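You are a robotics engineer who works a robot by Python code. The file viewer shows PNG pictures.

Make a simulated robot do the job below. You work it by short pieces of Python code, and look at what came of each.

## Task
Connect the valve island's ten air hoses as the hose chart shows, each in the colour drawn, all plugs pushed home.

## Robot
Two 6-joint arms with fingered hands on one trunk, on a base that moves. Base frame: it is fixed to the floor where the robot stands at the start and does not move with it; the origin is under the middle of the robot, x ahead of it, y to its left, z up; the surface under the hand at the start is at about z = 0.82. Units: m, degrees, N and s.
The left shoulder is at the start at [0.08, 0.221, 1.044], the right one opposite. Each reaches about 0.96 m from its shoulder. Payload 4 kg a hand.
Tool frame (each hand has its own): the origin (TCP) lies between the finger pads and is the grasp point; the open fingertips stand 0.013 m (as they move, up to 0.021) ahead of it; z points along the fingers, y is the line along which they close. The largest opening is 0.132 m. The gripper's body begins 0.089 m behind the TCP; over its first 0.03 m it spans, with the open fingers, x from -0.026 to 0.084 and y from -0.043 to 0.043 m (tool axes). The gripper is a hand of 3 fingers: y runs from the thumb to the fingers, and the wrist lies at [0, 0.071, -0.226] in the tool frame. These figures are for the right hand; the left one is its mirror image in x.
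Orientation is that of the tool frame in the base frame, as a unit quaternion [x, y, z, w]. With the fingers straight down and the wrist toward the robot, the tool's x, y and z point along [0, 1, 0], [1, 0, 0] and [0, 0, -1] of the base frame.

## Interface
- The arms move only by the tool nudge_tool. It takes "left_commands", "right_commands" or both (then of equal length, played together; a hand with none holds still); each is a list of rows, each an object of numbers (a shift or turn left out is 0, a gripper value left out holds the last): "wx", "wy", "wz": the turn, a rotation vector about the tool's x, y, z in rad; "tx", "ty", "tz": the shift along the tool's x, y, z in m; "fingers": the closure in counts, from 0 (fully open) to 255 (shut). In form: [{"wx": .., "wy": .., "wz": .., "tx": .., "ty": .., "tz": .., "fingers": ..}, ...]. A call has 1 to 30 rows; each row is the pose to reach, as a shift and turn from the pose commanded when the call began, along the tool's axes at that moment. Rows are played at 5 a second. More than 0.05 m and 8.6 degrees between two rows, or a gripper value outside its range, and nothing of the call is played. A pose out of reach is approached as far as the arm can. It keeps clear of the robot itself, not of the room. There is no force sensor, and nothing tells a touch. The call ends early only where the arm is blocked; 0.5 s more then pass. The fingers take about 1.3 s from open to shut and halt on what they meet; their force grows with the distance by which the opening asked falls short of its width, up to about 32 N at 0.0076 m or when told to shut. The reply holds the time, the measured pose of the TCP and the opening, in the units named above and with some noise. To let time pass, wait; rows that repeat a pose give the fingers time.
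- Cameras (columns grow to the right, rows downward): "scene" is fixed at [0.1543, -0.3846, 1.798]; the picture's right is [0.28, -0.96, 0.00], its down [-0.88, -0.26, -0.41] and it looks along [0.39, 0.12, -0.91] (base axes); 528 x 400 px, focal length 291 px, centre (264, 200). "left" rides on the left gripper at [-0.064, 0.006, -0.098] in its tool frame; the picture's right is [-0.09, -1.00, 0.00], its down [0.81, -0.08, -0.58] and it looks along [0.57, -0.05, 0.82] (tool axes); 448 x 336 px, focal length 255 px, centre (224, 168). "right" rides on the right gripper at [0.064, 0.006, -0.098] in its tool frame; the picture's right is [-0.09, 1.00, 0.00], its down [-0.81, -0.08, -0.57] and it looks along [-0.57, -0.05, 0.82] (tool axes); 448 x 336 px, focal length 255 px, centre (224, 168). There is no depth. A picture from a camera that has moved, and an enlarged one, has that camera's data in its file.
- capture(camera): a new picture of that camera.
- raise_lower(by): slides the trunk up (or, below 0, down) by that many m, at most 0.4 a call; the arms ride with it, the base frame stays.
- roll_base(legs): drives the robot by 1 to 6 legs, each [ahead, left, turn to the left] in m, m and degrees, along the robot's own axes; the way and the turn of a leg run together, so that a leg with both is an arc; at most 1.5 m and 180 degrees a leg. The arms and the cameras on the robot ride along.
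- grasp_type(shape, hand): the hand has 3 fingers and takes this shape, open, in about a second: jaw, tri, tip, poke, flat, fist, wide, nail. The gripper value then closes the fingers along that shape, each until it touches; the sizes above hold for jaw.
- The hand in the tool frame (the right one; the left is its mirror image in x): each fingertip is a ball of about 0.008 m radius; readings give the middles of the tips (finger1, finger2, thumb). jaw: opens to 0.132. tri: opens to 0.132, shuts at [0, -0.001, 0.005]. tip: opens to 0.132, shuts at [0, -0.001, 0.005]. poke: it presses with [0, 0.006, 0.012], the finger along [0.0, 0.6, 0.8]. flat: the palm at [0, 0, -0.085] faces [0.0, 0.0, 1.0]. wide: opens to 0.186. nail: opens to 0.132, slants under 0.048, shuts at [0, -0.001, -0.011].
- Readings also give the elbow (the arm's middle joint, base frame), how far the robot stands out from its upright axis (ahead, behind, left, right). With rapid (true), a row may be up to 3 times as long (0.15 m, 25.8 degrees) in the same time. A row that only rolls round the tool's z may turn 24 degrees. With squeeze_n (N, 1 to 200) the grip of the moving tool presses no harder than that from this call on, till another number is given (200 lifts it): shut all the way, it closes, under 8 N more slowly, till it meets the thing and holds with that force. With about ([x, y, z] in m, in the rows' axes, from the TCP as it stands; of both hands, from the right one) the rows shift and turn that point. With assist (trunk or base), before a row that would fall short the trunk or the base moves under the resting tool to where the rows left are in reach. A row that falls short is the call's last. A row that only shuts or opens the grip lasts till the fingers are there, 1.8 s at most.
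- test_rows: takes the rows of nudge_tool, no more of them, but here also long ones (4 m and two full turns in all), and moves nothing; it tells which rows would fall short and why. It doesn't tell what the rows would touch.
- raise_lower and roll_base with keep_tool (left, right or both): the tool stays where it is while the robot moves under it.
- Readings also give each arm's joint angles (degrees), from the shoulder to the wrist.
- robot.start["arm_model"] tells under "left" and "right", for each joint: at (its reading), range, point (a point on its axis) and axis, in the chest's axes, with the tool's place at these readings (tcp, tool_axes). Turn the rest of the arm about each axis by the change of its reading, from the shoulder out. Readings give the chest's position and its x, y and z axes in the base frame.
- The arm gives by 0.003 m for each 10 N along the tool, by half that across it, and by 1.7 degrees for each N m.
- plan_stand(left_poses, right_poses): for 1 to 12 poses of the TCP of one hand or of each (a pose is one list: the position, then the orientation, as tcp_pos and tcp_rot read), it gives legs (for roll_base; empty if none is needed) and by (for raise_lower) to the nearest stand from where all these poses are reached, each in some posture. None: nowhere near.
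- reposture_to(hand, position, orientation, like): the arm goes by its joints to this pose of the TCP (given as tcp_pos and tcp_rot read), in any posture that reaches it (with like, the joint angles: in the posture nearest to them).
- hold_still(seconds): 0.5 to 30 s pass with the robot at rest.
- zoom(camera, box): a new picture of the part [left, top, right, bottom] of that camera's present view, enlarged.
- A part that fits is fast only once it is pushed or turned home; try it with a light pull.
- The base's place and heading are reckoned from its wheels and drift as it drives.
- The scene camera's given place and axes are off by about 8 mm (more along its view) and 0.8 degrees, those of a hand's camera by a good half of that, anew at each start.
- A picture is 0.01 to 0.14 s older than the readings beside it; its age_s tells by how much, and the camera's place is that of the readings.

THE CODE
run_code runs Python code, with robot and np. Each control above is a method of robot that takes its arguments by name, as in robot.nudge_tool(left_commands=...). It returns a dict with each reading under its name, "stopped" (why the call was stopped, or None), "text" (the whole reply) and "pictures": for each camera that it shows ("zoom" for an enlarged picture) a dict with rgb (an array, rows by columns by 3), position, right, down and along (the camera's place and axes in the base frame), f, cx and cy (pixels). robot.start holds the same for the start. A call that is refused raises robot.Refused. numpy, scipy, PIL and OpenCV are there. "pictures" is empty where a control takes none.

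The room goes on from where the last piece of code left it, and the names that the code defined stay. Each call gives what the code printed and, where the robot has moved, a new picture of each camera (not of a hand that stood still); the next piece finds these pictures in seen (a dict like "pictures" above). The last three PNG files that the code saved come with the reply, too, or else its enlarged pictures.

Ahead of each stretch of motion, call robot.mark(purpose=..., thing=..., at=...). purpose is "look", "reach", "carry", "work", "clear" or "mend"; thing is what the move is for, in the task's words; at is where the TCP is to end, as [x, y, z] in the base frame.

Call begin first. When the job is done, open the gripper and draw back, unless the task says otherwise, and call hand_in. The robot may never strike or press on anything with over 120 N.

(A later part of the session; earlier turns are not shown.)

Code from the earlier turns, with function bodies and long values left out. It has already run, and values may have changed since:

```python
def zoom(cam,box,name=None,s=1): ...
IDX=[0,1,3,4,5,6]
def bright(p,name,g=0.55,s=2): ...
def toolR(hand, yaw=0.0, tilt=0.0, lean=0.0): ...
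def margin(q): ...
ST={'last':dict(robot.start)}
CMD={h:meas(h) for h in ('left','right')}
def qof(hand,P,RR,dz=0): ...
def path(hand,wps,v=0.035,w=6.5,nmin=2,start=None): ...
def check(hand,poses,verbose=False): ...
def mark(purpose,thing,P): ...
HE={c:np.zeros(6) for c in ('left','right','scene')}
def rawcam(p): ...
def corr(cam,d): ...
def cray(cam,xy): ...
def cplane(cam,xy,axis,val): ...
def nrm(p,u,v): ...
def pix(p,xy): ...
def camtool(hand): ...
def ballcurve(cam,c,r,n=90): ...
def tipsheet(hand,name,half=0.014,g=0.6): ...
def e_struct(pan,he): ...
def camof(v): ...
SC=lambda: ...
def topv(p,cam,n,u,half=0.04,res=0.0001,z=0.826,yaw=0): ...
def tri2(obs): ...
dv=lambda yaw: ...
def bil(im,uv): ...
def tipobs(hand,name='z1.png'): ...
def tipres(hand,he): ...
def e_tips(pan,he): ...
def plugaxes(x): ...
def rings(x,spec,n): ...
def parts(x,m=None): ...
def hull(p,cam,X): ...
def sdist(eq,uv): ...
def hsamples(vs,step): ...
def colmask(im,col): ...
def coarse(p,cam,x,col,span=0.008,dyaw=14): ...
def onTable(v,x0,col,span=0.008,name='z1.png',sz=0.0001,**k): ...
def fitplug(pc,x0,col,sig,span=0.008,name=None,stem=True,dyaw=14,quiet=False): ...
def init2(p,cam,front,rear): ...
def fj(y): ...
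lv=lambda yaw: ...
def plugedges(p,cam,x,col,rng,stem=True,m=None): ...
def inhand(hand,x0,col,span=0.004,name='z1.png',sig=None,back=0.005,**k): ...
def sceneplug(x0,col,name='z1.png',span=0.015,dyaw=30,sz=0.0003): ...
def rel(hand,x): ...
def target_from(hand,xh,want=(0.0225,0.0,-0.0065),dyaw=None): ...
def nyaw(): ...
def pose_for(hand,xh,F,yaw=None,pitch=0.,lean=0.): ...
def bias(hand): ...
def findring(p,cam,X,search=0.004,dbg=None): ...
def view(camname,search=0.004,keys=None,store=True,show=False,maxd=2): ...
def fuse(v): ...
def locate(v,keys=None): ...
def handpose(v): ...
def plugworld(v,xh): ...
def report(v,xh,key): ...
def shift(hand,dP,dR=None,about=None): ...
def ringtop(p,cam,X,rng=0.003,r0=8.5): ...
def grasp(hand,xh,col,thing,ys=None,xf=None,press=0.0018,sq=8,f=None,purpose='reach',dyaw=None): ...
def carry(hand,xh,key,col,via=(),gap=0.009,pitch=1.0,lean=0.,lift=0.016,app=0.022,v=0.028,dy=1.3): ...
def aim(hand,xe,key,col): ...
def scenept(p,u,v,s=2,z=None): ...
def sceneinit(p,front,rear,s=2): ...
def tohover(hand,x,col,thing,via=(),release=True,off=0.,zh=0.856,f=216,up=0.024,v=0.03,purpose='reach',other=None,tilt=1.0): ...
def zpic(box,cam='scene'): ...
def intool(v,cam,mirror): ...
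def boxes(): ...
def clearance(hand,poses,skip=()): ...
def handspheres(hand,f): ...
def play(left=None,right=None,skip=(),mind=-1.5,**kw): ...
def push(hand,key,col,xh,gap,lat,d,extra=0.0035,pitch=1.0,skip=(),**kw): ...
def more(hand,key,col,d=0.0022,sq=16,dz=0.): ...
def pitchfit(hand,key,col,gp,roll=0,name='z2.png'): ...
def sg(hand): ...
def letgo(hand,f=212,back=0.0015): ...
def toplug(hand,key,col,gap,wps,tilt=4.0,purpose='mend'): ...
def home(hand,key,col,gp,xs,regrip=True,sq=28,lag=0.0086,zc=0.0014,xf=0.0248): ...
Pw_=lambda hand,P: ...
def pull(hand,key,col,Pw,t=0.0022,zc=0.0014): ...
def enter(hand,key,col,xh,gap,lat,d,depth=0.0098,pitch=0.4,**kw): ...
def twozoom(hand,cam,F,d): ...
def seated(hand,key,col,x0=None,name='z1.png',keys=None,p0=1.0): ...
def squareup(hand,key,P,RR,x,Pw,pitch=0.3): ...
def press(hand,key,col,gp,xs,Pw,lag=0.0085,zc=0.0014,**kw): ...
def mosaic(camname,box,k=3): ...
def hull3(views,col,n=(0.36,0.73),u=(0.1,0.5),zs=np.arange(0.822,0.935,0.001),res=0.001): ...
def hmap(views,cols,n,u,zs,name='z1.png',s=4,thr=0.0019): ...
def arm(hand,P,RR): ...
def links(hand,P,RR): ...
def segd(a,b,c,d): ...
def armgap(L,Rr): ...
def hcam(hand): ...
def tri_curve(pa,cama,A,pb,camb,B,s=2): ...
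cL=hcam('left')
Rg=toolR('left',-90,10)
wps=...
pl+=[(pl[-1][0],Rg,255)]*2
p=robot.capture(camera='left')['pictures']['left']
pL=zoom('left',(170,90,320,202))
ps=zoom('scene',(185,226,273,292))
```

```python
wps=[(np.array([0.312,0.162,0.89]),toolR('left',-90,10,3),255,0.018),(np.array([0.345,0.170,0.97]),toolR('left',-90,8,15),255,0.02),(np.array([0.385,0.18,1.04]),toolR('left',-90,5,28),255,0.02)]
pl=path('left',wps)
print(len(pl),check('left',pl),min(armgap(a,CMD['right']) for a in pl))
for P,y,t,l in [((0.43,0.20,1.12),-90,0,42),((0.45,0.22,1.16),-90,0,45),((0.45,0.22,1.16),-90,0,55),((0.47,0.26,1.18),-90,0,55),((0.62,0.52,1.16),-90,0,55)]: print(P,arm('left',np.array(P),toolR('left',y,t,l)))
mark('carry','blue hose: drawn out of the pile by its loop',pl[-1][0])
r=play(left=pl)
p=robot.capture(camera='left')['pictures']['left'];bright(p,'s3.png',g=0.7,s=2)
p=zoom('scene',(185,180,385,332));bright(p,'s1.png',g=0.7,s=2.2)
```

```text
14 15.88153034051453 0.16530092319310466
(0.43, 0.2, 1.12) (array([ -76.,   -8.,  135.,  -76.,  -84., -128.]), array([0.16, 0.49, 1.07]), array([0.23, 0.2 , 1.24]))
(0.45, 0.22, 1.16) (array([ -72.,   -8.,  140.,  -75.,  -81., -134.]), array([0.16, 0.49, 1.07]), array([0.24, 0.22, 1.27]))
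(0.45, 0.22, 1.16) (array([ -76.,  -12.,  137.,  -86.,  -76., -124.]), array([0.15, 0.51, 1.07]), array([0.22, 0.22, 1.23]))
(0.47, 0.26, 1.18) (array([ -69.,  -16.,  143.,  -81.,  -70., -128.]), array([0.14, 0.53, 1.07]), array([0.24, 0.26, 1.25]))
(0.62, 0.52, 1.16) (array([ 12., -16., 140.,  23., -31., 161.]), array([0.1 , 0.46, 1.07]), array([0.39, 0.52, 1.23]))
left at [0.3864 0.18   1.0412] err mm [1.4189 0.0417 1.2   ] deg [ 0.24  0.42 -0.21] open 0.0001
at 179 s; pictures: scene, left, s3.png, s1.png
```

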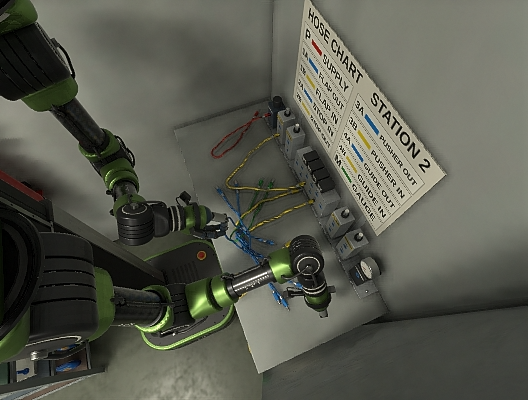

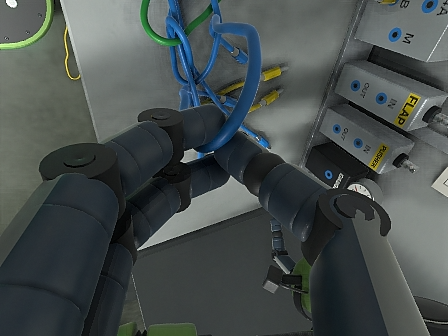

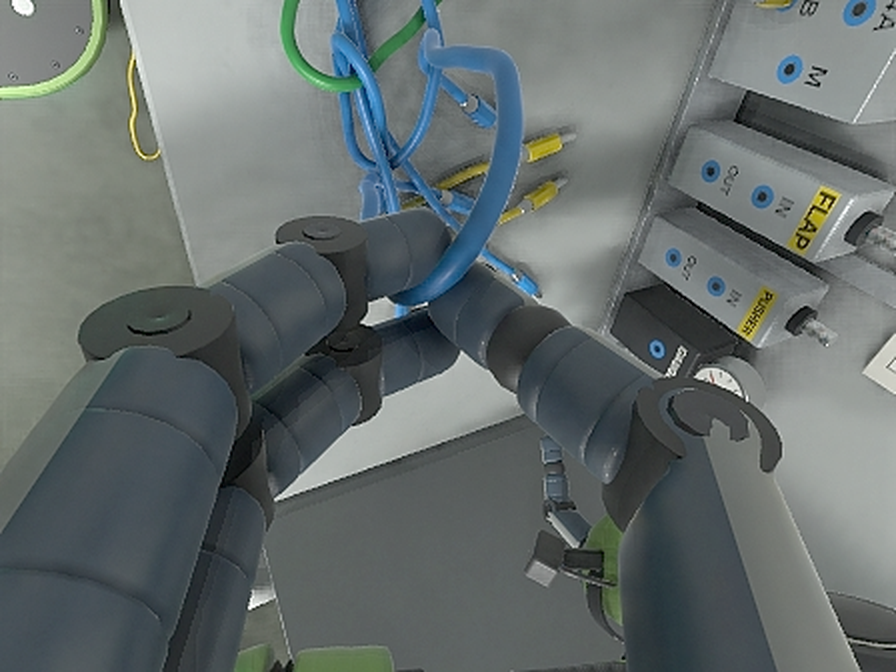

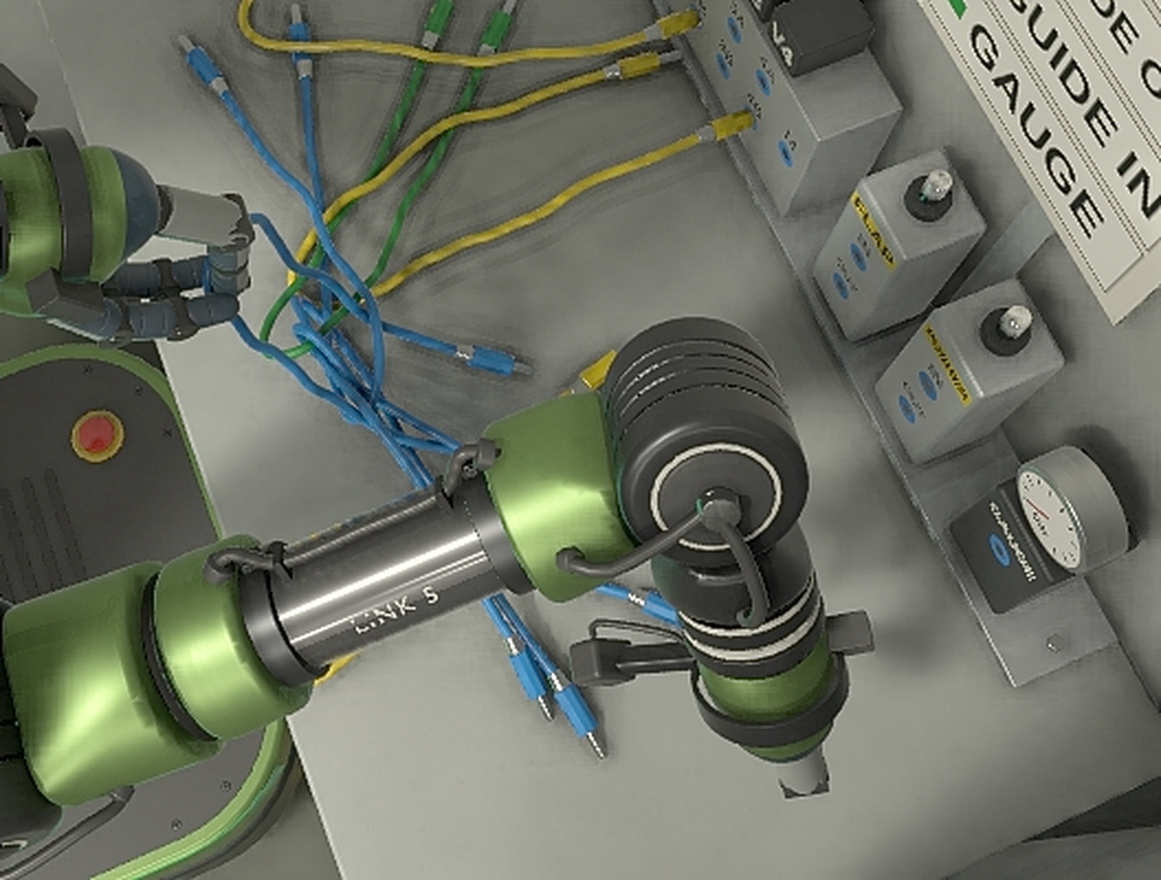

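```python
p=zoom('scene',(150,250,350,400));bright(p,'s1.png',g=0.6,s=2.2)
p=zoom('left',(0,0,160,120));bright(p,'s2.png',g=0.6,s=2)
p=zoom('left',(130,0,330,150));bright(p,'s3.png',g=0.6,s=2.4)
print(robot.start['text'][:3000])
```

```text
clock: 0.0
left_tcp_pos: [0.7081, 0.0602, 0.4988]
left_tcp_rot: [0.685, 0.685, 0.126, 0.212]
left_gripper_width: 0.1318
left_shape: jaw
left_fingertips: [[-0.0118, 0.0733, 0.0052], [0.0123, 0.0734, 0.0053], [0.0001, -0.0748, 0.0041]]
left_joint angles: [-12.7, 36.9, 0.0, 53.6, 9.0, -101.0, 11.2]
left_elbow: [0.3279, 0.1632, 0.7673]
right_tcp_pos: [0.2489, -0.2323, 1.0987]
right_tcp_rot: [0.707, 0.707, 0.0, 0.0]
right_gripper_width: 0.1319
right_shape: jaw
right_fingertips: [[0.0115, 0.074, 0.0048], [-0.013, 0.0736, 0.0054], [0.0001, -0.075, 0.0039]]
right_joint angles: [2.7, 79.1, 0.0, 131.1, 1.8, 110.0, -1.4]
right_elbow: [0.4575, -0.2395, 1.009]
trunk travel left (down, up): [-0.296, 0.544]
robot x, y, heading: [0.0032, -0.003, -0.0]
stands out: [0.787, 0.29, 0.306, 0.296]
chest position: [0.0041, 0.0003, 1.0443]
chest axes: [[1.0, 0.0, -0.0033], [0.0, 1.0, 0.0004], [0.0033, -0.0004, 1.0]]
at 183 s; pictures: s1.png, s2.png, s3.png
```

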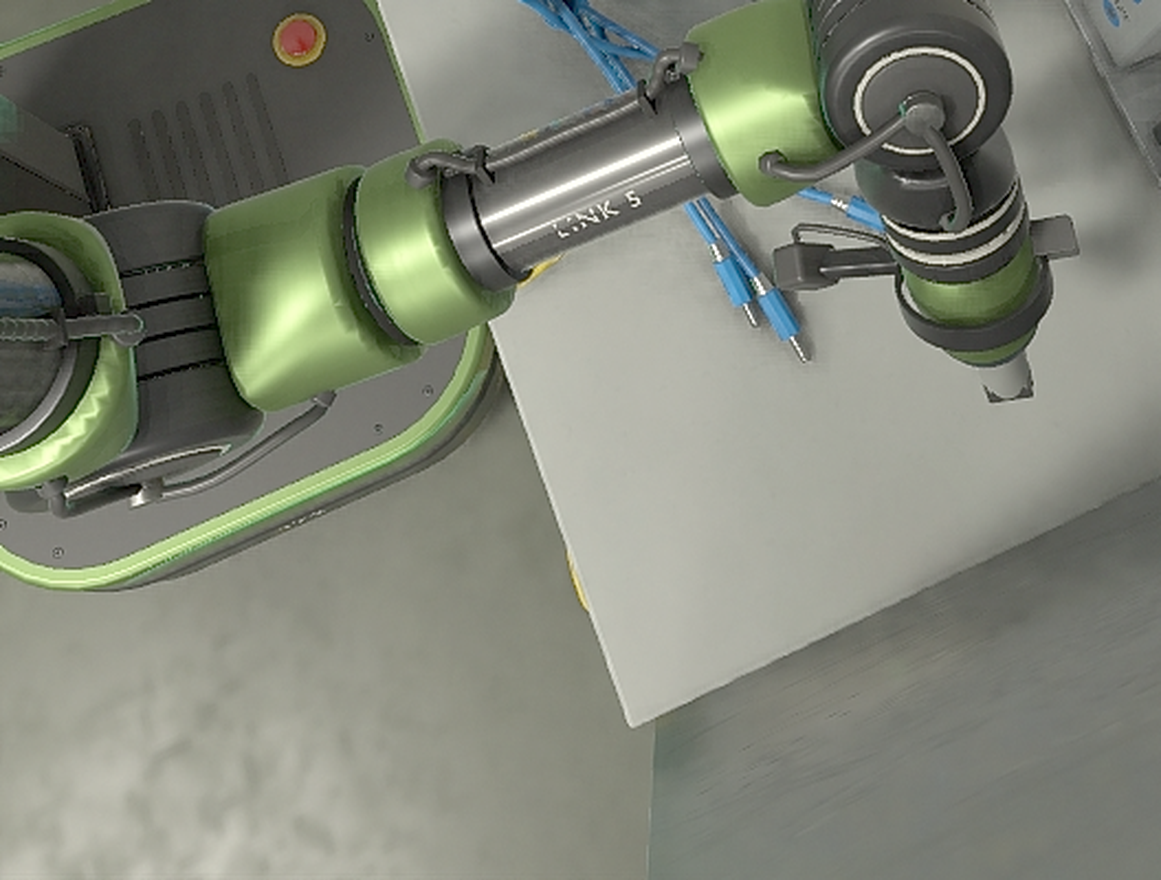

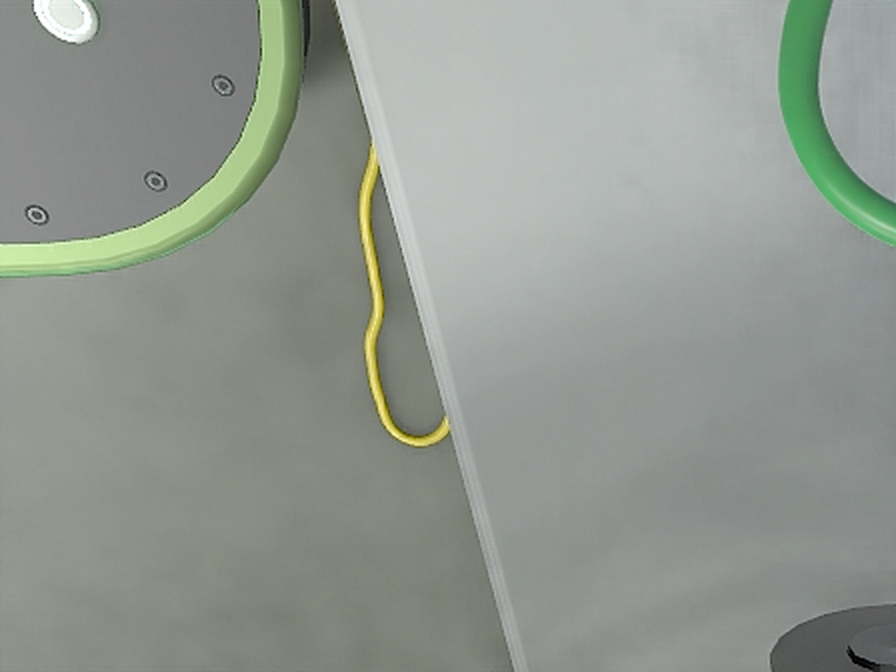

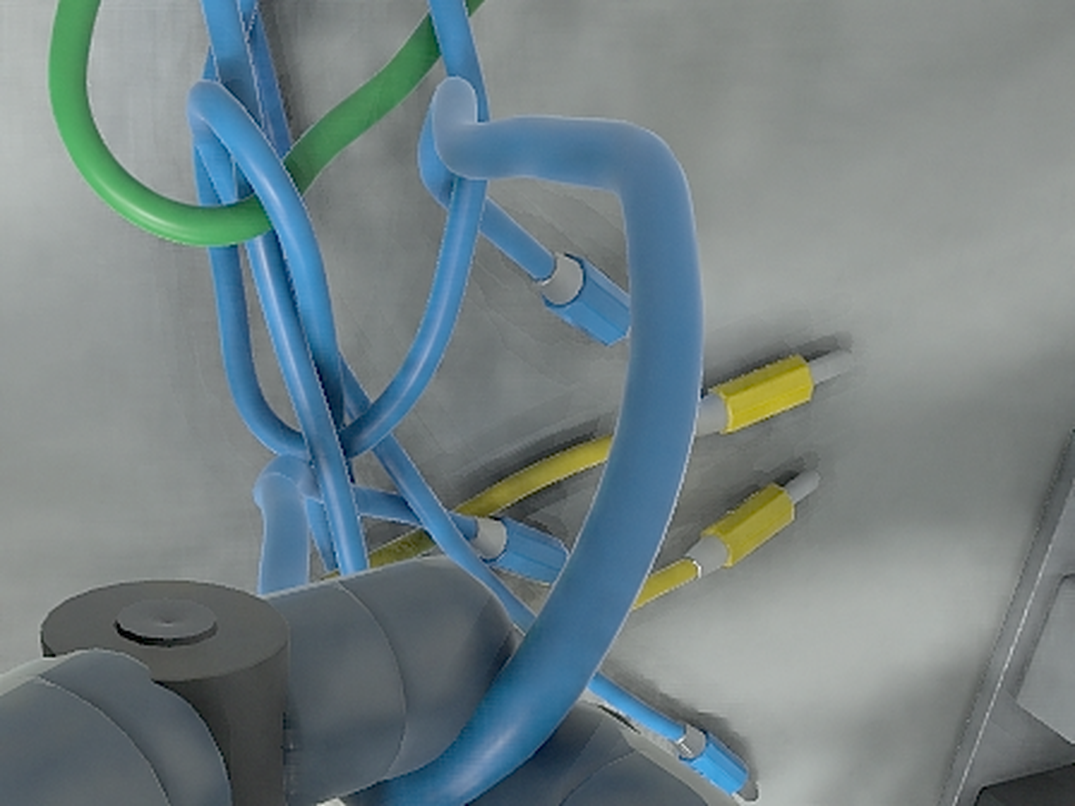

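```python
wps=[(np.array([0.43,0.18,1.11]),toolR('left',-90,2,38),255,0.018),(np.array([0.465,0.185,1.175]),toolR('left',-90,0,46),255,0.018)]
pl=path('left',wps)
print(len(pl),check('left',pl),min(armgap(a,CMD['right']) for a in pl))
mark('carry','blue hose: drawn out of the pile by its loop',pl[-1][0])
r=play(left=pl)
p=robot.capture(camera='left')['pictures']['left'];bright(p,'s3.png',g=0.7,s=2)
p=zoom('scene',(185,180,385,332));bright(p,'s1.png',g=0.7,s=2.2)
```

```text
11 11.541466017640971 0.1666507791702103
left at [0.466  0.1851 1.1745] err mm [ 1.0207  0.0665 -0.5   ] deg [0.22 0.08 0.05] open 0.0001
at 187 s; pictures: scene, left, s3.png, s1.png
```

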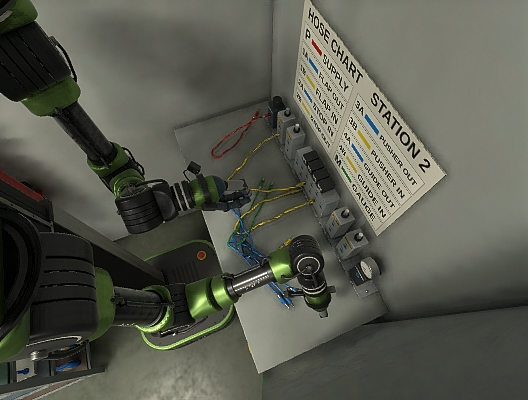

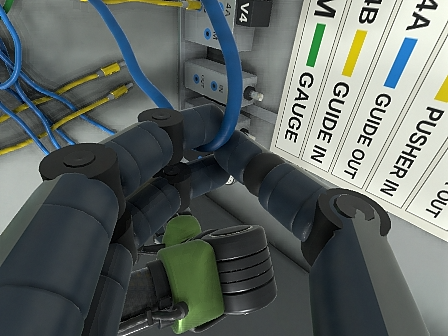

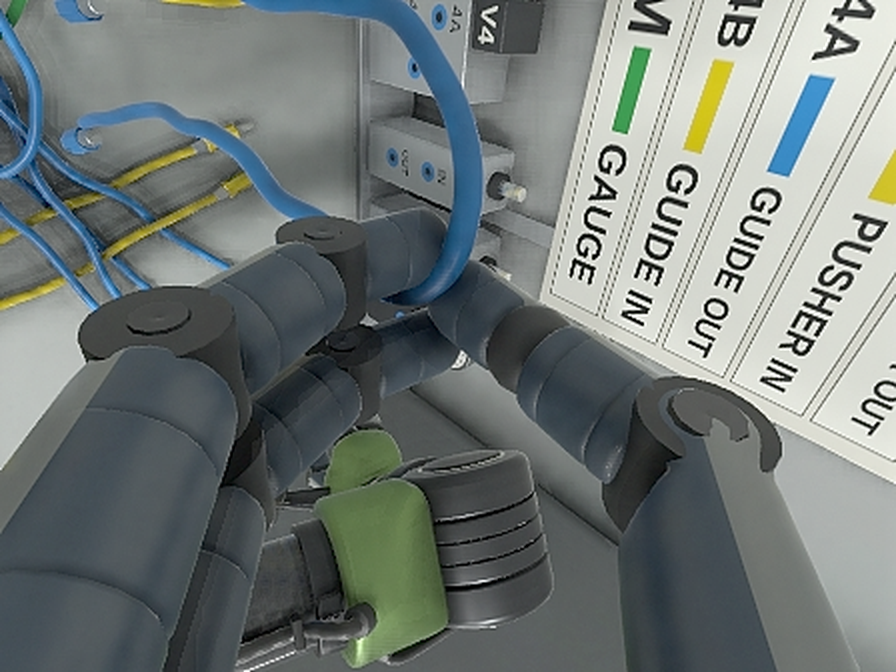

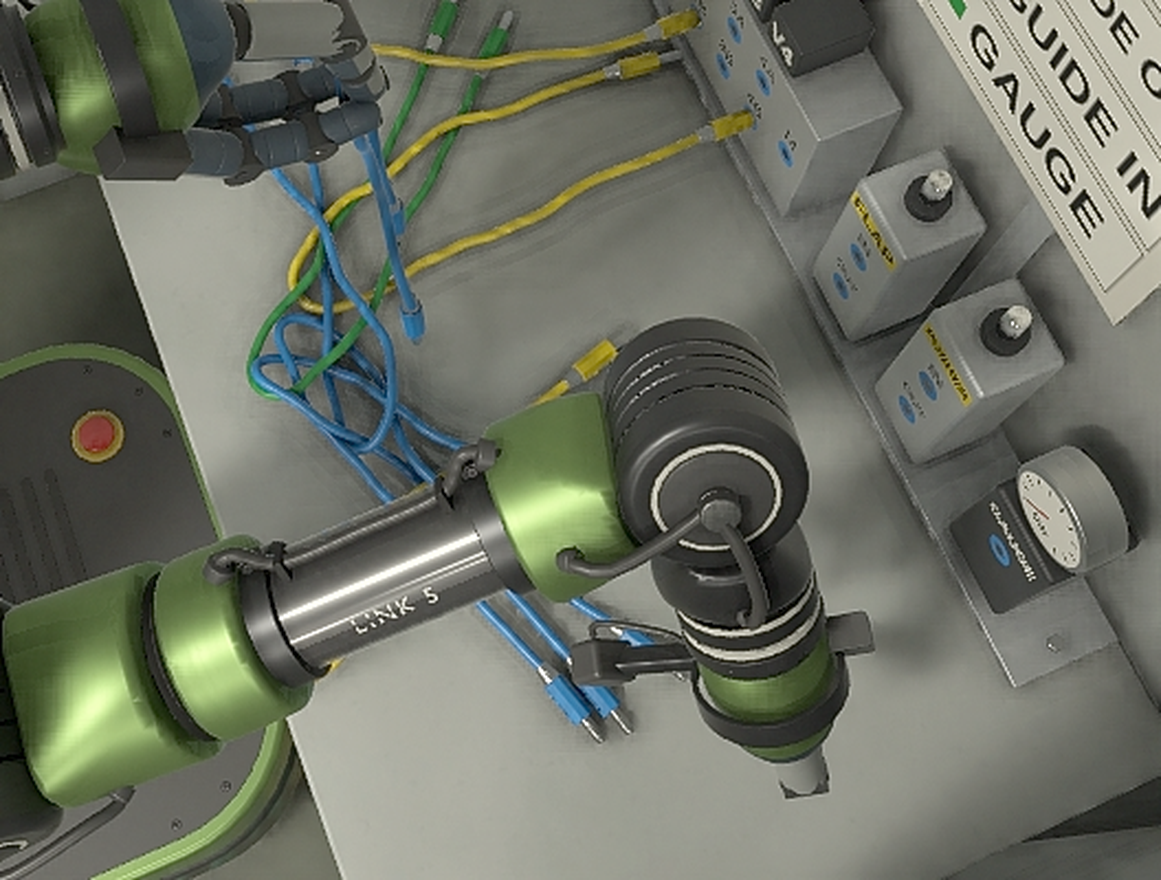

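```python
def tab(cam,p,pts,s,z=0.826): 
    for a in pts: print(a,cplane(cam,nrm(p,a[0]/s,a[1]/s),2,z).round(3))
p=zoom('scene',(170,90,330,211));bright(p,'s1.png',g=0.7,s=2.2);pz=p
for P in [(0.56,0.38,1.18),(0.62,0.555,1.16),(0.61,0.555,1.10),(0.54,0.53,1.03),(0.45,0.49,0.94),(0.385,0.46,0.86)]:
    best=[]
    for yaw in (-90,-80,-70,-60,-50):
        for tilt in (-20,-10,0,10,20):
            for lean in (0,15,30,45,55):
                q=qof('left',np.array(P),toolR('left',yaw,tilt,lean))
                if q is not None and q[6]<0: best.append((round(margin(q)),yaw,tilt,lean,q[IDX].round().tolist()))
    best.sort(reverse=True);print(P,*best[:3],sep='\n   ')
```

```text
(0.56, 0.38, 1.18)
   (25, -50, -10, 55, [-46.0, 5.0, 122.0, -97.0, -90.0, -133.0])
   (25, -60, -20, 55, [-46.0, 4.0, 122.0, -96.0, -88.0, -137.0])
   (23, -60, -20, 45, [-44.0, 8.0, 124.0, -88.0, -92.0, -146.0])
(0.62, 0.555, 1.16)
   (27, -50, -20, 55, [-18.0, 2.0, 120.0, -87.0, -73.0, -134.0])
   (25, -50, -20, 45, [-16.0, 6.0, 122.0, -76.0, -78.0, -145.0])
   (21, -60, -20, 55, [-16.0, -3.0, 126.0, -79.0, -63.0, -136.0])
(0.61, 0.555, 1.1)
   (32, -50, -20, 55, [-19.0, -3.0, 115.0, -90.0, -73.0, -123.0])
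   (29, -50, -20, 45, [-17.0, 0.0, 118.0, -78.0, -76.0, -135.0])
   (26, -50, -10, 55, [-16.0, -8.0, 121.0, -84.0, -64.0, -119.0])
(0.54, 0.53, 1.03)
   (33, -50, -20, 55, [-28.0, -13.0, 113.0, -95.0, -82.0, -111.0])
   (29, -50, -20, 45, [-25.0, -11.0, 118.0, -84.0, -82.0, -121.0])
   (29, -60, -20, 55, [-27.0, -19.0, 118.0, -94.0, -71.0, -109.0])
(0.45, 0.49, 0.94)
   (30, -70, -20, 55, [-49.0, -31.0, 110.0, -97.0, -85.0, -91.0])
   (30, -70, -20, 45, [-44.0, -31.0, 117.0, -88.0, -80.0, -100.0])
   (29, -50, 10, 55, [-46.0, -37.0, 114.0, -98.0, -80.0, -71.0])
(0.385, 0.46, 0.86)
   (30, -70, -20, 15, [-43.0, -30.0, 117.0, -58.0, -82.0, -115.0])
   (30, -80, -20, 30, [-59.0, -36.0, 114.0, -74.0, -82.0, -98.0])
   (29, -70, -10, 30, [-56.0, -37.0, 116.0, -72.0, -81.0, -90.0])
at 191 s; pictures: s1.png
```

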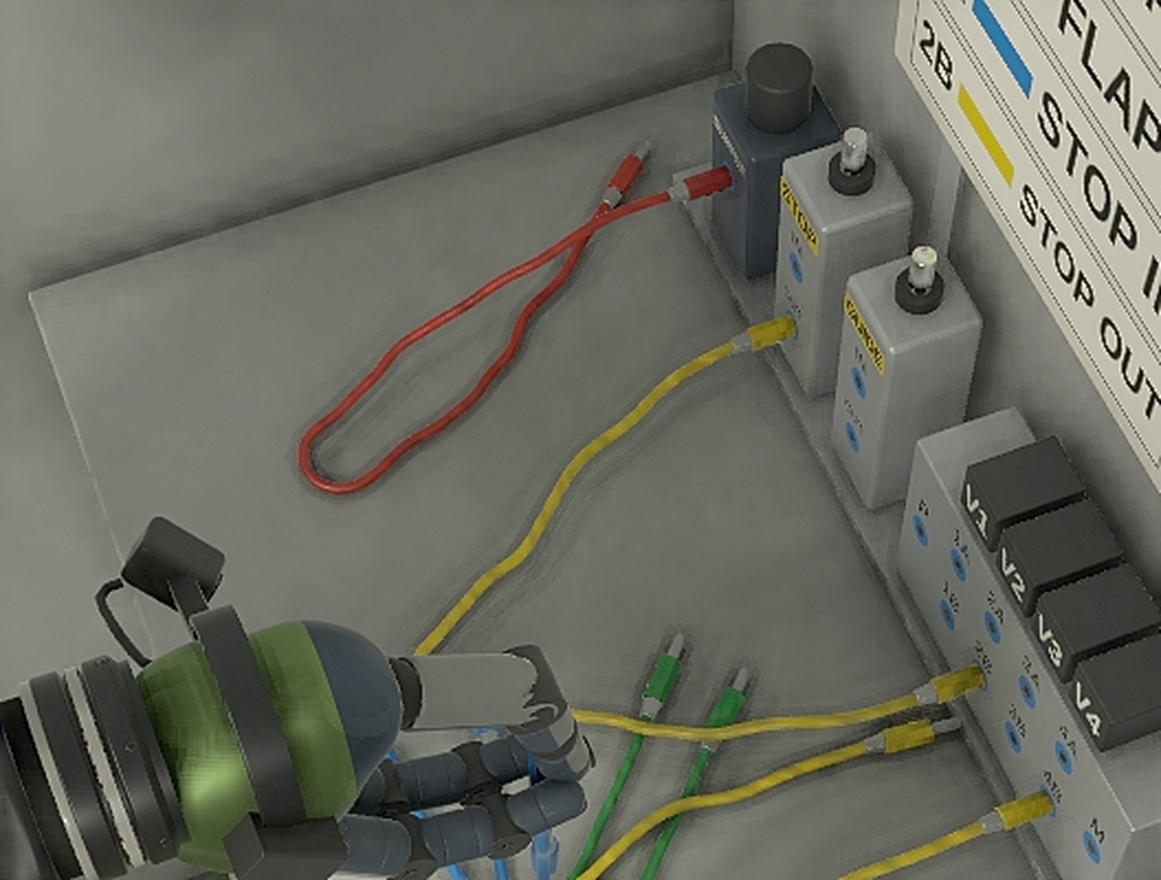

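```python
print('red');tab(SC(),pz,[(640,155),(615,195),(570,270),(515,345),(470,405),(400,455),(340,487),(305,450)],2.2)
print('Y1');tab(SC(),pz,[(670,385),(575,465),(525,550),(460,610),(420,655)],2.2,0.835)
p=zoom('scene',(200,180,300,256));bright(p,'s1.png',g=0.7,s=2);
```

```text
red
(640, 155) [0.712 0.712 0.826]
(615, 195) [0.687 0.689 0.826]
(570, 270) [0.642 0.648 0.826]
(515, 345) [0.593 0.61  0.826]
(470, 405) [0.555 0.582 0.826]
(400, 455) [0.507 0.565 0.826]
(340, 487) [0.47  0.558 0.826]
(305, 450) [0.46  0.589 0.826]
Y1
(670, 385) [0.661 0.544 0.835]
(575, 465) [0.592 0.515 0.835]
(525, 550) [0.547 0.475 0.835]
(460, 610) [0.502 0.454 0.835]
(420, 655) [0.473 0.437 0.835]
at 194 s; pictures: s1.png
```

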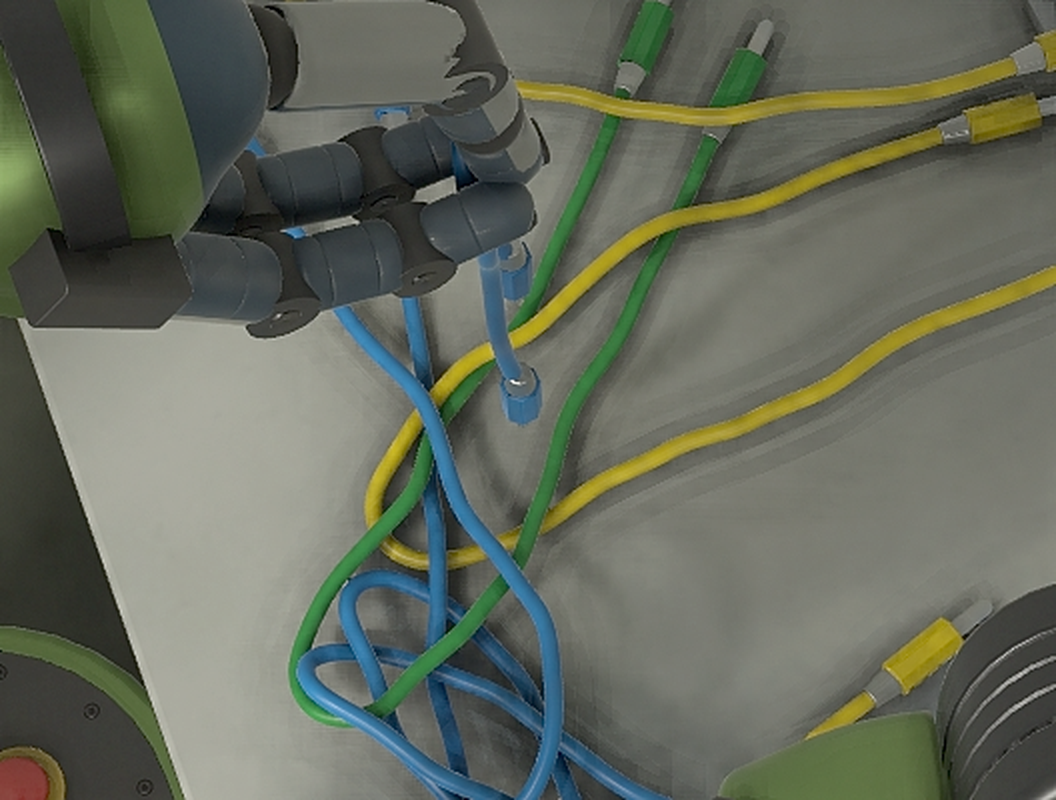

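```python
for P in [(0.47,0.66,0.835),(0.42,0.66,0.835),(0.45,0.6,0.835),(0.675,0.68,0.835)]:
    for y in (30,45,60,80,100): print(P,y,arm('left',np.array(P),toolR('left',y,1)),clearance('left',[(np.array(P),toolR('left',y,1),212)]))
for P in [(0.47,0.35,1.18),(0.46,0.55,1.17),(0.455,0.69,1.14),(0.45,0.68,1.08),(0.435,0.60,1.01),(0.42,0.51,0.93),(0.405,0.44,0.855)]:
    best=[]
    for yaw in (-75,-60,-45,-30,-15,0):
        for tilt in (-20,0,20,40,55):
            for lean in (0,15,30,45,55):
                q=qof('left',np.array(P),toolR('left',yaw,tilt,lean))
                if q is not None: best.append((round(margin(q)),yaw,tilt,lean,q[IDX].round().tolist()))
    best.sort(reverse=True);print(P,*best[:3],*[b for b in best if b[1]==-15][:2],sep='\n   ')
```

```text
(0.47, 0.66, 0.835) 30 (array([  20.,   -3.,   98.,  -40., -100.,  -85.]), array([0.18, 0.48, 1.07]), array([0.5 , 0.6 , 1.06])) {}
(0.47, 0.66, 0.835) 45 (array([  21.,   -0.,   95.,  -39., -109.,  -74.]), array([0.2 , 0.49, 1.07]), array([0.52, 0.61, 1.06])) {}
(0.47, 0.66, 0.835) 60 (array([  22.,    2.,   93.,  -35., -116.,  -62.]), array([0.21, 0.49, 1.07]), array([0.53, 0.62, 1.06])) {}
(0.47, 0.66, 0.835) 80 (array([  25.,    5.,   89.,  -27., -125.,  -44.]), array([0.23, 0.5 , 1.07]), array([0.54, 0.64, 1.06])) {}
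(0.47, 0.66, 0.835) 100 (array([  28.,    7.,   87.,  -16., -131.,  -23.]), array([0.24, 0.51, 1.08]), array([0.54, 0.67, 1.06])) {}
(0.42, 0.66, 0.835) 30 (array([ 24., -10., 105., -40., -98., -87.]), array([0.14, 0.46, 1.07]), array([0.45, 0.6 , 1.06])) {}
(0.42, 0.66, 0.835) 45 (array([  24.,   -7.,  103.,  -39., -107.,  -76.]), array([0.15, 0.47, 1.07]), array([0.47, 0.61, 1.06])) {}
(0.42, 0.66, 0.835) 60 (array([  25.,   -5.,  100.,  -36., -115.,  -65.]), array([0.17, 0.48, 1.07]), array([0.48, 0.62, 1.06])) {}
(0.42, 0.66, 0.835) 80 (array([  28.,   -2.,   97.,  -29., -125.,  -48.]), array([0.18, 0.48, 1.07]), array([0.49, 0.64, 1.06])) {}
(0.42, 0.66, 0.835) 100 (array([  31.,   -0.,   95.,  -19., -131.,  -28.]), array([0.19, 0.49, 1.07]), array([0.49, 0.67, 1.06])) {}
(0.45, 0.6, 0.835) 30 (array([  12.,   -9.,  104.,  -39., -105.,  -78.]), array([0.14, 0.47, 1.07]), array([0.48, 0.54, 1.06])) {}
(0.45, 0.6, 0.835) 45 (array([  13.,   -6.,  101.,  -37., -114.,  -67.]), array([0.16, 0.47, 1.07]), array([0.5 , 0.55, 1.06])) {}
(0.45, 0.6, 0.835) 60 (array([  15.,   -4.,   99.,  -32., -121.,  -55.]), array([0.18, 0.48, 1.07]), array([0.51, 0.56, 1.06])) {}
(0.45, 0.6, 0.835) 80 (array([  18.,   -1.,   96.,  -23., -129.,  -36.]), array([0.19, 0.48, 1.07]), array([0.52, 0.58, 1.06])) {}
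(0.45, 0.6, 0.835) 100 (array([  21.,    0.,   95.,  -11., -134.,  -15.]), array([0.2 , 0.49, 1.07]), array([0.52, 0.61, 1.06])) {}
(0.675, 0.68, 0.835) 30 (array([ 15.,  32.,  50., -39., -93., -73.]), array([0.38, 0.53, 1.15]), array([0.71, 0.62, 1.06])) {'SUPPLY': 12.1, 'plate': 6.9, 'plug SUPPLY': -4.3}
(0.675, 0.68, 0.835) 45 (array([ 16.,  36.,  42., -35., -99., -59.]), array([0.41, 0.54, 1.16]), array([0.72, 0.63, 1.06])) {'SUPPLY': 6.1, 'plate': 4.6, 'chart': 2.8, 'plug SUPPLY': -0.1}
(0.675, 0.68, 0.835) 60 (array([  17.,   41.,   33.,  -29., -102.,  -45.]), array([0.43, 0.55, 1.19]), array([0.73, 0.64, 1.06])) {'SUPPLY': 9.2, 'plate': 3.7, 'chart': -9.2, 'plug SUPPLY': 6.8}
(0.675, 0.68, 0.835) 80 None {'SUPPLY': 5.5, 'plate': 4.8, 'chart': -18.9}
(0.675, 0.68, 0.835) 100 None {'SUPPLY': 14.4, 'plate': 4.6, 'chart': -20.3, 'lwall': 7.6}
(0.47, 0.35, 1.18)
   (16, -60, -20, 55, [-61.0, 0.0, 126.0, -105.0, -99.0, -140.0])
   (15, -15, 40, 55, [-65.0, -9.0, 132.0, -110.0, -100.0, -105.0])
   (15, -30, 20, 55, [-63.0, -5.0, 132.0, -106.0, -100.0, -118.0])
   (15, -15, 40, 55, [-65.0, -9.0, 132.0, -110.0, -100.0, -105.0])
   (11, -15, 55, 55, [-67.0, -19.0, 136.0, -109.0, -93.0, -89.0])
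(0.46, 0.55, 1.17)
   (15, -30, -20, 55, [-29.0, -7.0, 132.0, -104.0, -98.0, -139.0])
   (14, -75, 55, 55, [64.0, -18.0, 133.0, 104.0, -83.0, 143.0])
   (12, -15, 0, 55, [-30.0, -9.0, 135.0, -103.0, -99.0, -129.0])
   (12, -15, 0, 55, [-30.0, -9.0, 135.0, -103.0, -99.0, -129.0])
   (8, -15, -20, 55, [-25.0, 1.0, 123.0, -111.0, -107.0, -141.0])
(0.455, 0.69, 1.14)
   (27, -60, 55, 55, [77.0, -9.0, 120.0, 104.0, -82.0, 139.0])
   (25, -75, 40, 55, [76.0, -6.0, 122.0, 100.0, -86.0, 138.0])
   (22, -75, 55, 55, [74.0, 0.0, 111.0, 108.0, -93.0, 142.0])
   (21, -15, -20, 55, [-1.0, -6.0, 126.0, -97.0, -89.0, -131.0])
   (18, -15, -20, 45, [1.0, -3.0, 129.0, -87.0, -91.0, -140.0])
(0.45, 0.68, 1.08)
   (30, -60, 55, 55, [77.0, -12.0, 113.0, 105.0, -85.0, 129.0])
   (30, -60, 55, 45, [77.0, -11.0, 116.0, 97.0, -84.0, 140.0])
   (27, -75, 40, 55, [77.0, -10.0, 116.0, 101.0, -88.0, 127.0])
   (23, -15, -20, 55, [-3.0, -10.0, 119.0, -97.0, -92.0, -121.0])
   (22, -15, -20, 45, [-1.0, -8.0, 123.0, -88.0, -93.0, -129.0])
(0.435, 0.6, 1.01)
   (30, -45, 55, 55, [77.0, -33.0, 116.0, 109.0, -75.0, 106.0])
   (30, -60, 55, 45, [76.0, -24.0, 115.0, 98.0, -85.0, 126.0])
   (28, -60, 55, 30, [73.0, -23.0, 119.0, 85.0, -82.0, 143.0])
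   (22, -15, 20, 55, [-22.0, -36.0, 125.0, -97.0, -83.0, -77.0])
   (20, -15, 40, 55, [-7.0, -46.0, 125.0, -111.0, -57.0, -47.0])
(0.42, 0.51, 0.93)
   (31, -60, 55, 45, [72.0, -34.0, 106.0, 101.0, -84.0, 107.0])
   (31, -60, 55, 30, [68.0, -35.0, 113.0, 89.0, -76.0, 124.0])
   (31, -75, 40, 45, [69.0, -35.0, 112.0, 94.0, -83.0, 104.0])
   (23, -15, 55, 45, [-51.0, -43.0, 109.0, -99.0, -90.0, -30.0])
   (23, -15, 40, 30, [-40.0, -43.0, 122.0, -80.0, -84.0, -46.0])
(0.405, 0.44, 0.855)
   (35, -75, 55, 15, [52.0, -31.0, 103.0, 79.0, -73.0, 130.0])
   (34, -75, 55, 30, [58.0, -31.0, 98.0, 90.0, -81.0, 112.0])
   (32, -60, 0, 30, [-52.0, -34.0, 114.0, -71.0, -80.0, -83.0])
   (25, -15, 20, 0, [-28.0, -33.0, 122.0, -44.0, -84.0, -66.0])
   (24, -15, 40, 15, [-55.0, -37.0, 113.0, -65.0, -91.0, -32.0])
at 194 s; pictures: none, as the robot has not moved
```

```python
def tri(c1,xy1,c2,xy2):
    o,d=cray(c1,xy1);o2,d2=cray(c2,xy2);x=np.linalg.lstsq(np.c_[d,-d2],o2-o,rcond=None)[0];X=o+x[0]*d;Y=o2+x[1]*d2;return (X+Y)/2,np.linalg.norm(X-Y)
pL=robot.capture(camera='left')['pictures']['left'];cL=corr(rawcam(pL),HE['left'])
print(tri(SC(),nrm(p,520/2,385/2),cL,nrm(pL,87/2,137/2)),tri(SC(),nrm(p,512/2,255/2),cL,nrm(pL,88/2,6/2)))
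def show(hand,pl,other=None):
    for P,RR,f in pl:
        q=qof(hand,P,RR);print(P.round(3),None if q is None else q[IDX].round(0),round(margin(q)),clearance(hand,[(P,RR,f)]))
wps=[(np.array([0.50,0.42,1.18]),toolR('left',-60,-15,52),255,0.03),(np.array([0.515,0.64,1.165]),toolR('left',-35,-15,52),255,0.025),(np.array([0.51,0.68,1.115]),toolR('left',-30,-10,50),255,0.012),
     (np.array([0.475,0.62,1.05]),toolR('left',-30,-5,45),255,0.02),(np.array([0.425,0.535,0.955]),toolR('left',-30,0,35),255,0.025),(np.array([0.385,0.465,0.865]),toolR('left',-30,5,25),255,0.02)]
pl=path('left',wps);show('left',pl)
```

```text
(array([0.4599, 0.1907, 1.0171]), np.float64(0.026114864557944747)) (array([0.4742, 0.2313, 1.0061]), np.float64(0.02611034128817403))
[0.467 0.198 1.176] [ -71.   -1.  136.  -76.  -81. -137.] 11 {}
[0.472 0.223 1.177] [ -70.   -2.  137.  -78.  -83. -137.] 10 {}
[0.477 0.254 1.178] [ -68.   -3.  138.  -81.  -85. -138.] 9 {}
[0.482 0.284 1.179] [ -65.   -4.  138.  -83.  -86. -139.] 9 {}
[0.487 0.314 1.179] [ -62.   -5.  139.  -86.  -87. -139.] 8 {}
[0.491 0.344 1.18 ] [ -59.   -6.  139.  -88.  -88. -139.] 8 {}
[0.495 0.372 1.18 ] [ -56.   -6.  138.  -90.  -88. -139.] 9 {}
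[0.498 0.4   1.18 ] [ -52.   -7.  138.  -92.  -89. -139.] 9 {}
[0.501 0.428 1.18 ] [ -48.   -7.  137.  -93.  -89. -139.] 10 {}
[0.503 0.456 1.18 ] [ -43.   -9.  139.  -91.  -87. -139.] 8 {}
[0.506 0.485 1.179] [ -38.  -10.  139.  -90.  -85. -139.] 8 {}
[0.508 0.515 1.178] [ -32.  -11.  140.  -88.  -83. -139.] 7 {}
[0.51  0.544 1.176] [ -27.  -11.  140.  -86.  -81. -138.] 7 {}
[0.512 0.571 1.174] [ -21.  -11.  140.  -85.  -79. -138.] 7 {}
[0.513 0.595 1.172] [ -17.  -11.  139.  -84.  -77. -138.] 8 {}
[0.514 0.616 1.169] [ -13.  -10.  138.  -83.  -76. -138.] 9 {}
[0.515 0.633 1.167] [ -10.   -9.  136.  -83.  -76. -137.] 11 {}
[0.515 0.645 1.163] [  -7.   -8.  135.  -83.  -76. -136.] 12 {}
[0.515 0.656 1.157] [  -5.   -9.  135.  -81.  -74. -135.] 12 {}
[0.514 0.665 1.148] [  -3.  -10.  134.  -80.  -73. -134.] 13 {}
[0.513 0.673 1.137] [  -1.  -11.  133.  -79.  -72. -132.] 14 {}
[0.511 0.678 1.126] [   0.  -12.  132.  -79.  -71. -130.] 15 {}
[0.51  0.68  1.114] [   1.  -12.  132.  -79.  -70. -127.] 15 {}
[0.506 0.675 1.102] [   0.  -14.  132.  -78.  -70. -126.] 15 {}
[0.499 0.663 1.089] [  -2.  -16.  132.  -78.  -71. -123.] 15 {}
[0.49  0.647 1.075] [  -5.  -19.  132.  -79.  -73. -120.] 15 {}
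[0.481 0.63  1.06 ] [  -8.  -21.  132.  -80.  -76. -117.] 15 {}
[0.472 0.615 1.045] [ -12.  -23.  131.  -80.  -78. -114.] 16 {}
[0.463 0.6   1.028] [ -15.  -24.  131.  -79.  -81. -111.] 16 {}
[0.454 0.584 1.011] [ -18.  -26.  130.  -79.  -84. -107.] 17 {}
[0.444 0.568 0.992] [ -22.  -27.  128.  -78.  -87. -104.] 19 {}
[0.435 0.552 0.975] [ -26.  -28.  127.  -77.  -90. -100.] 20 {}
[0.426 0.537 0.958] [-30. -29. 126. -75. -92. -97.] 21 {}
[0.419 0.524 0.942] [-33. -29. 124. -74. -94. -93.] 21 {}
[0.411 0.511 0.926] [-36. -30. 123. -72. -96. -90.] 19 {}
[0.404 0.499 0.911] [-39. -30. 121. -70. -98. -87.] 17 {}
[0.398 0.488 0.896] [-42. -30. 120. -68. -99. -83.] 16 {}
[0.392 0.477 0.882] [ -44.  -30.  118.  -66. -100.  -80.] 15 {}
[0.387 0.469 0.87 ] [ -46.  -30.  117.  -65. -100.  -77.] 15 {}
[0.385 0.465 0.865] [ -47.  -30.  116.  -64. -100.  -76.] 15 {}
at 198 s; pictures: none, as the robot has not moved
```

```python
wps=[(np.array([0.50,0.42,1.185]),toolR('left',-60,-15,52),255,0.03),(np.array([0.51,0.665,1.165]),toolR('left',-33,-13,52),255,0.025)]
pl=path('left',wps);mark('carry','blue hose: to the free front-left corner',pl[-1][0])
r=play(left=pl)
p=zoom('scene',(160,70,340,206));bright(p,'s1.png',g=0.7,s=2.2)
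pL=robot.capture(camera='left')['pictures']['left'];bright(pL,'s3.png',g=0.7,s=2)
```

```text
left at [0.5114 0.6654 1.1662] err mm [1.3837 0.3523 1.2   ] deg [-0.07  0.31 -0.24] open 0.0001
at 205 s; pictures: scene, left, s1.png, s3.png
```

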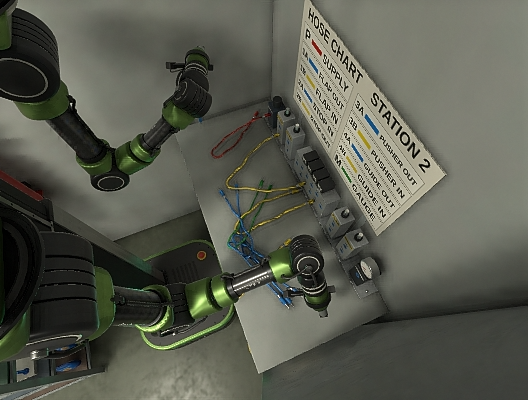

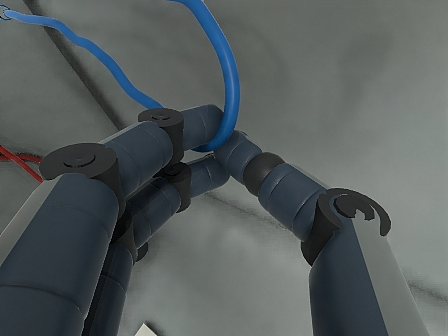

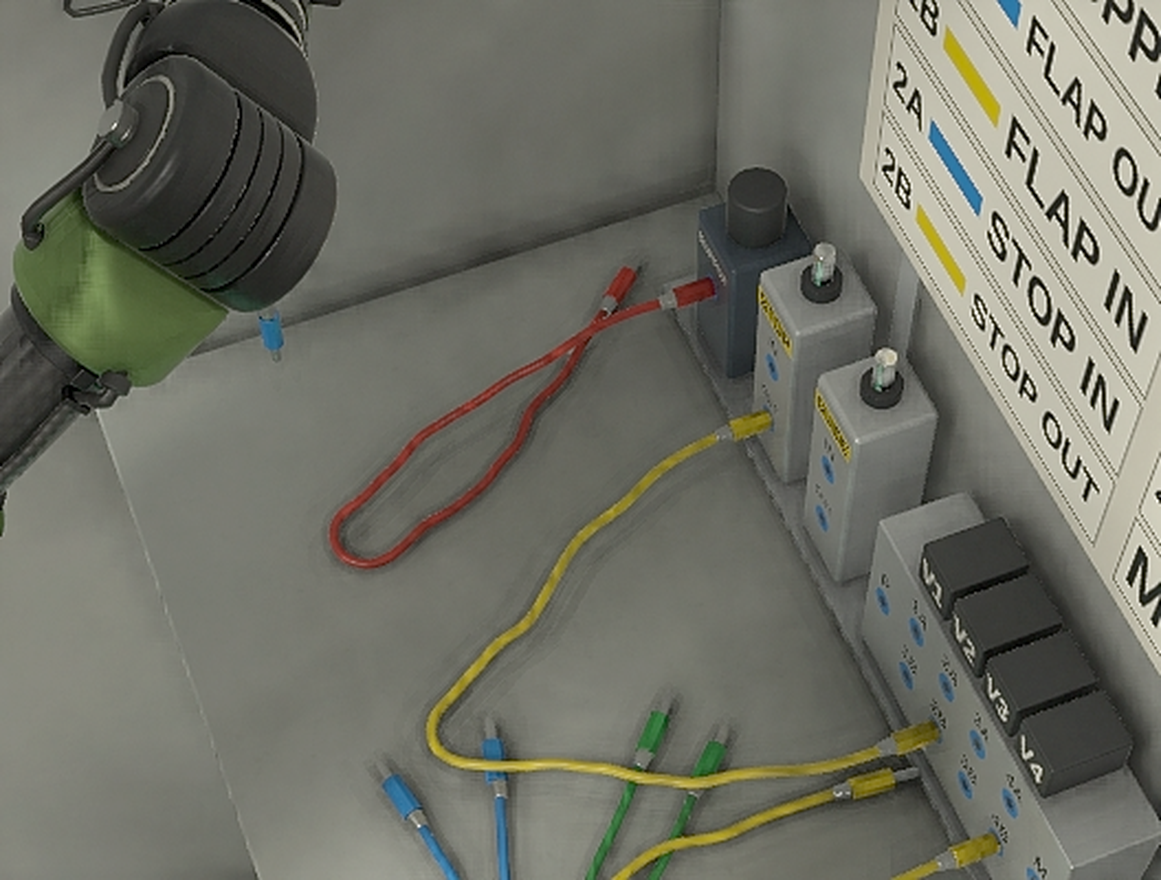

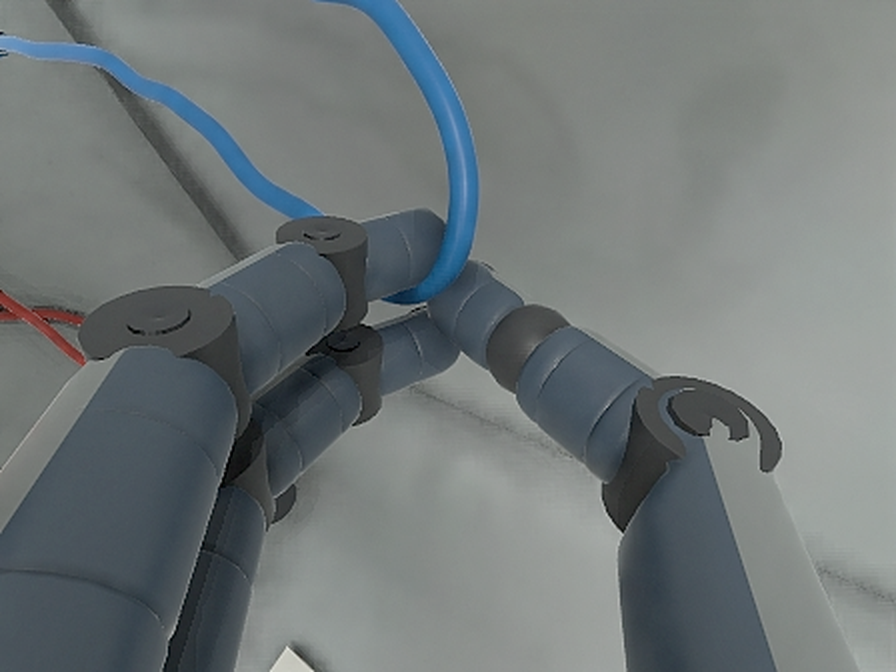

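```python
cL=corr(rawcam(pL),HE['left'])
print(tri(SC(),nrm(p,269/2.2,314/2.2),cL,nrm(pL,4/2,43/2)))
tab(SC(),p,[(388,775),(415,815),(491,740),(500,790),(432,735),(345,560),(335,520)],2.2)
```

```text
(array([0.4677, 0.7033, 0.8989]), np.float64(0.000548482062868767))
(388, 775) [0.433 0.413 0.826]
(415, 815) [0.438 0.383 0.826]
(491, 740) [0.496 0.411 0.826]
(500, 790) [0.489 0.378 0.826]
(432, 735) [0.465 0.428 0.826]
(345, 560) [0.458 0.565 0.826]
(335, 520) [0.462 0.596 0.826]
at 205 s; pictures: none, as the robot has not moved
```

```python
wps=[(np.array([0.605,0.65,1.16]),toolR('left',-33,-13,52),255,0.02),(np.array([0.585,0.648,1.115]),toolR('left',-33,-10,50),255,0.014),
     (np.array([0.51,0.605,1.045]),toolR('left',-33,-5,42),255,0.02),(np.array([0.44,0.525,0.945]),toolR('left',-35,0,28),255,0.025),(np.array([0.392,0.462,0.852]),toolR('left',-35,2,8),255,0.02)]
pl=path('left',wps);print(len(pl),check('left',pl))
mark('carry','blue hose: laid in the free front-left corner',pl[-1][0])
r=play(left=pl)
p=zoom('scene',(160,70,340,206));bright(p,'s1.png',g=0.7,s=2.2)
pL=robot.capture(camera='left')['pictures']['left'];bright(pL,'s3.png',g=0.7,s=2)
```

```text
28 12.725930738655364
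left at [0.3935 0.4636 0.854 ] err mm [1.5216 1.5536 2.    ] deg [0.2  0.05 0.14] open 0.0001
at 212 s; pictures: scene, left, s1.png, s3.png
```

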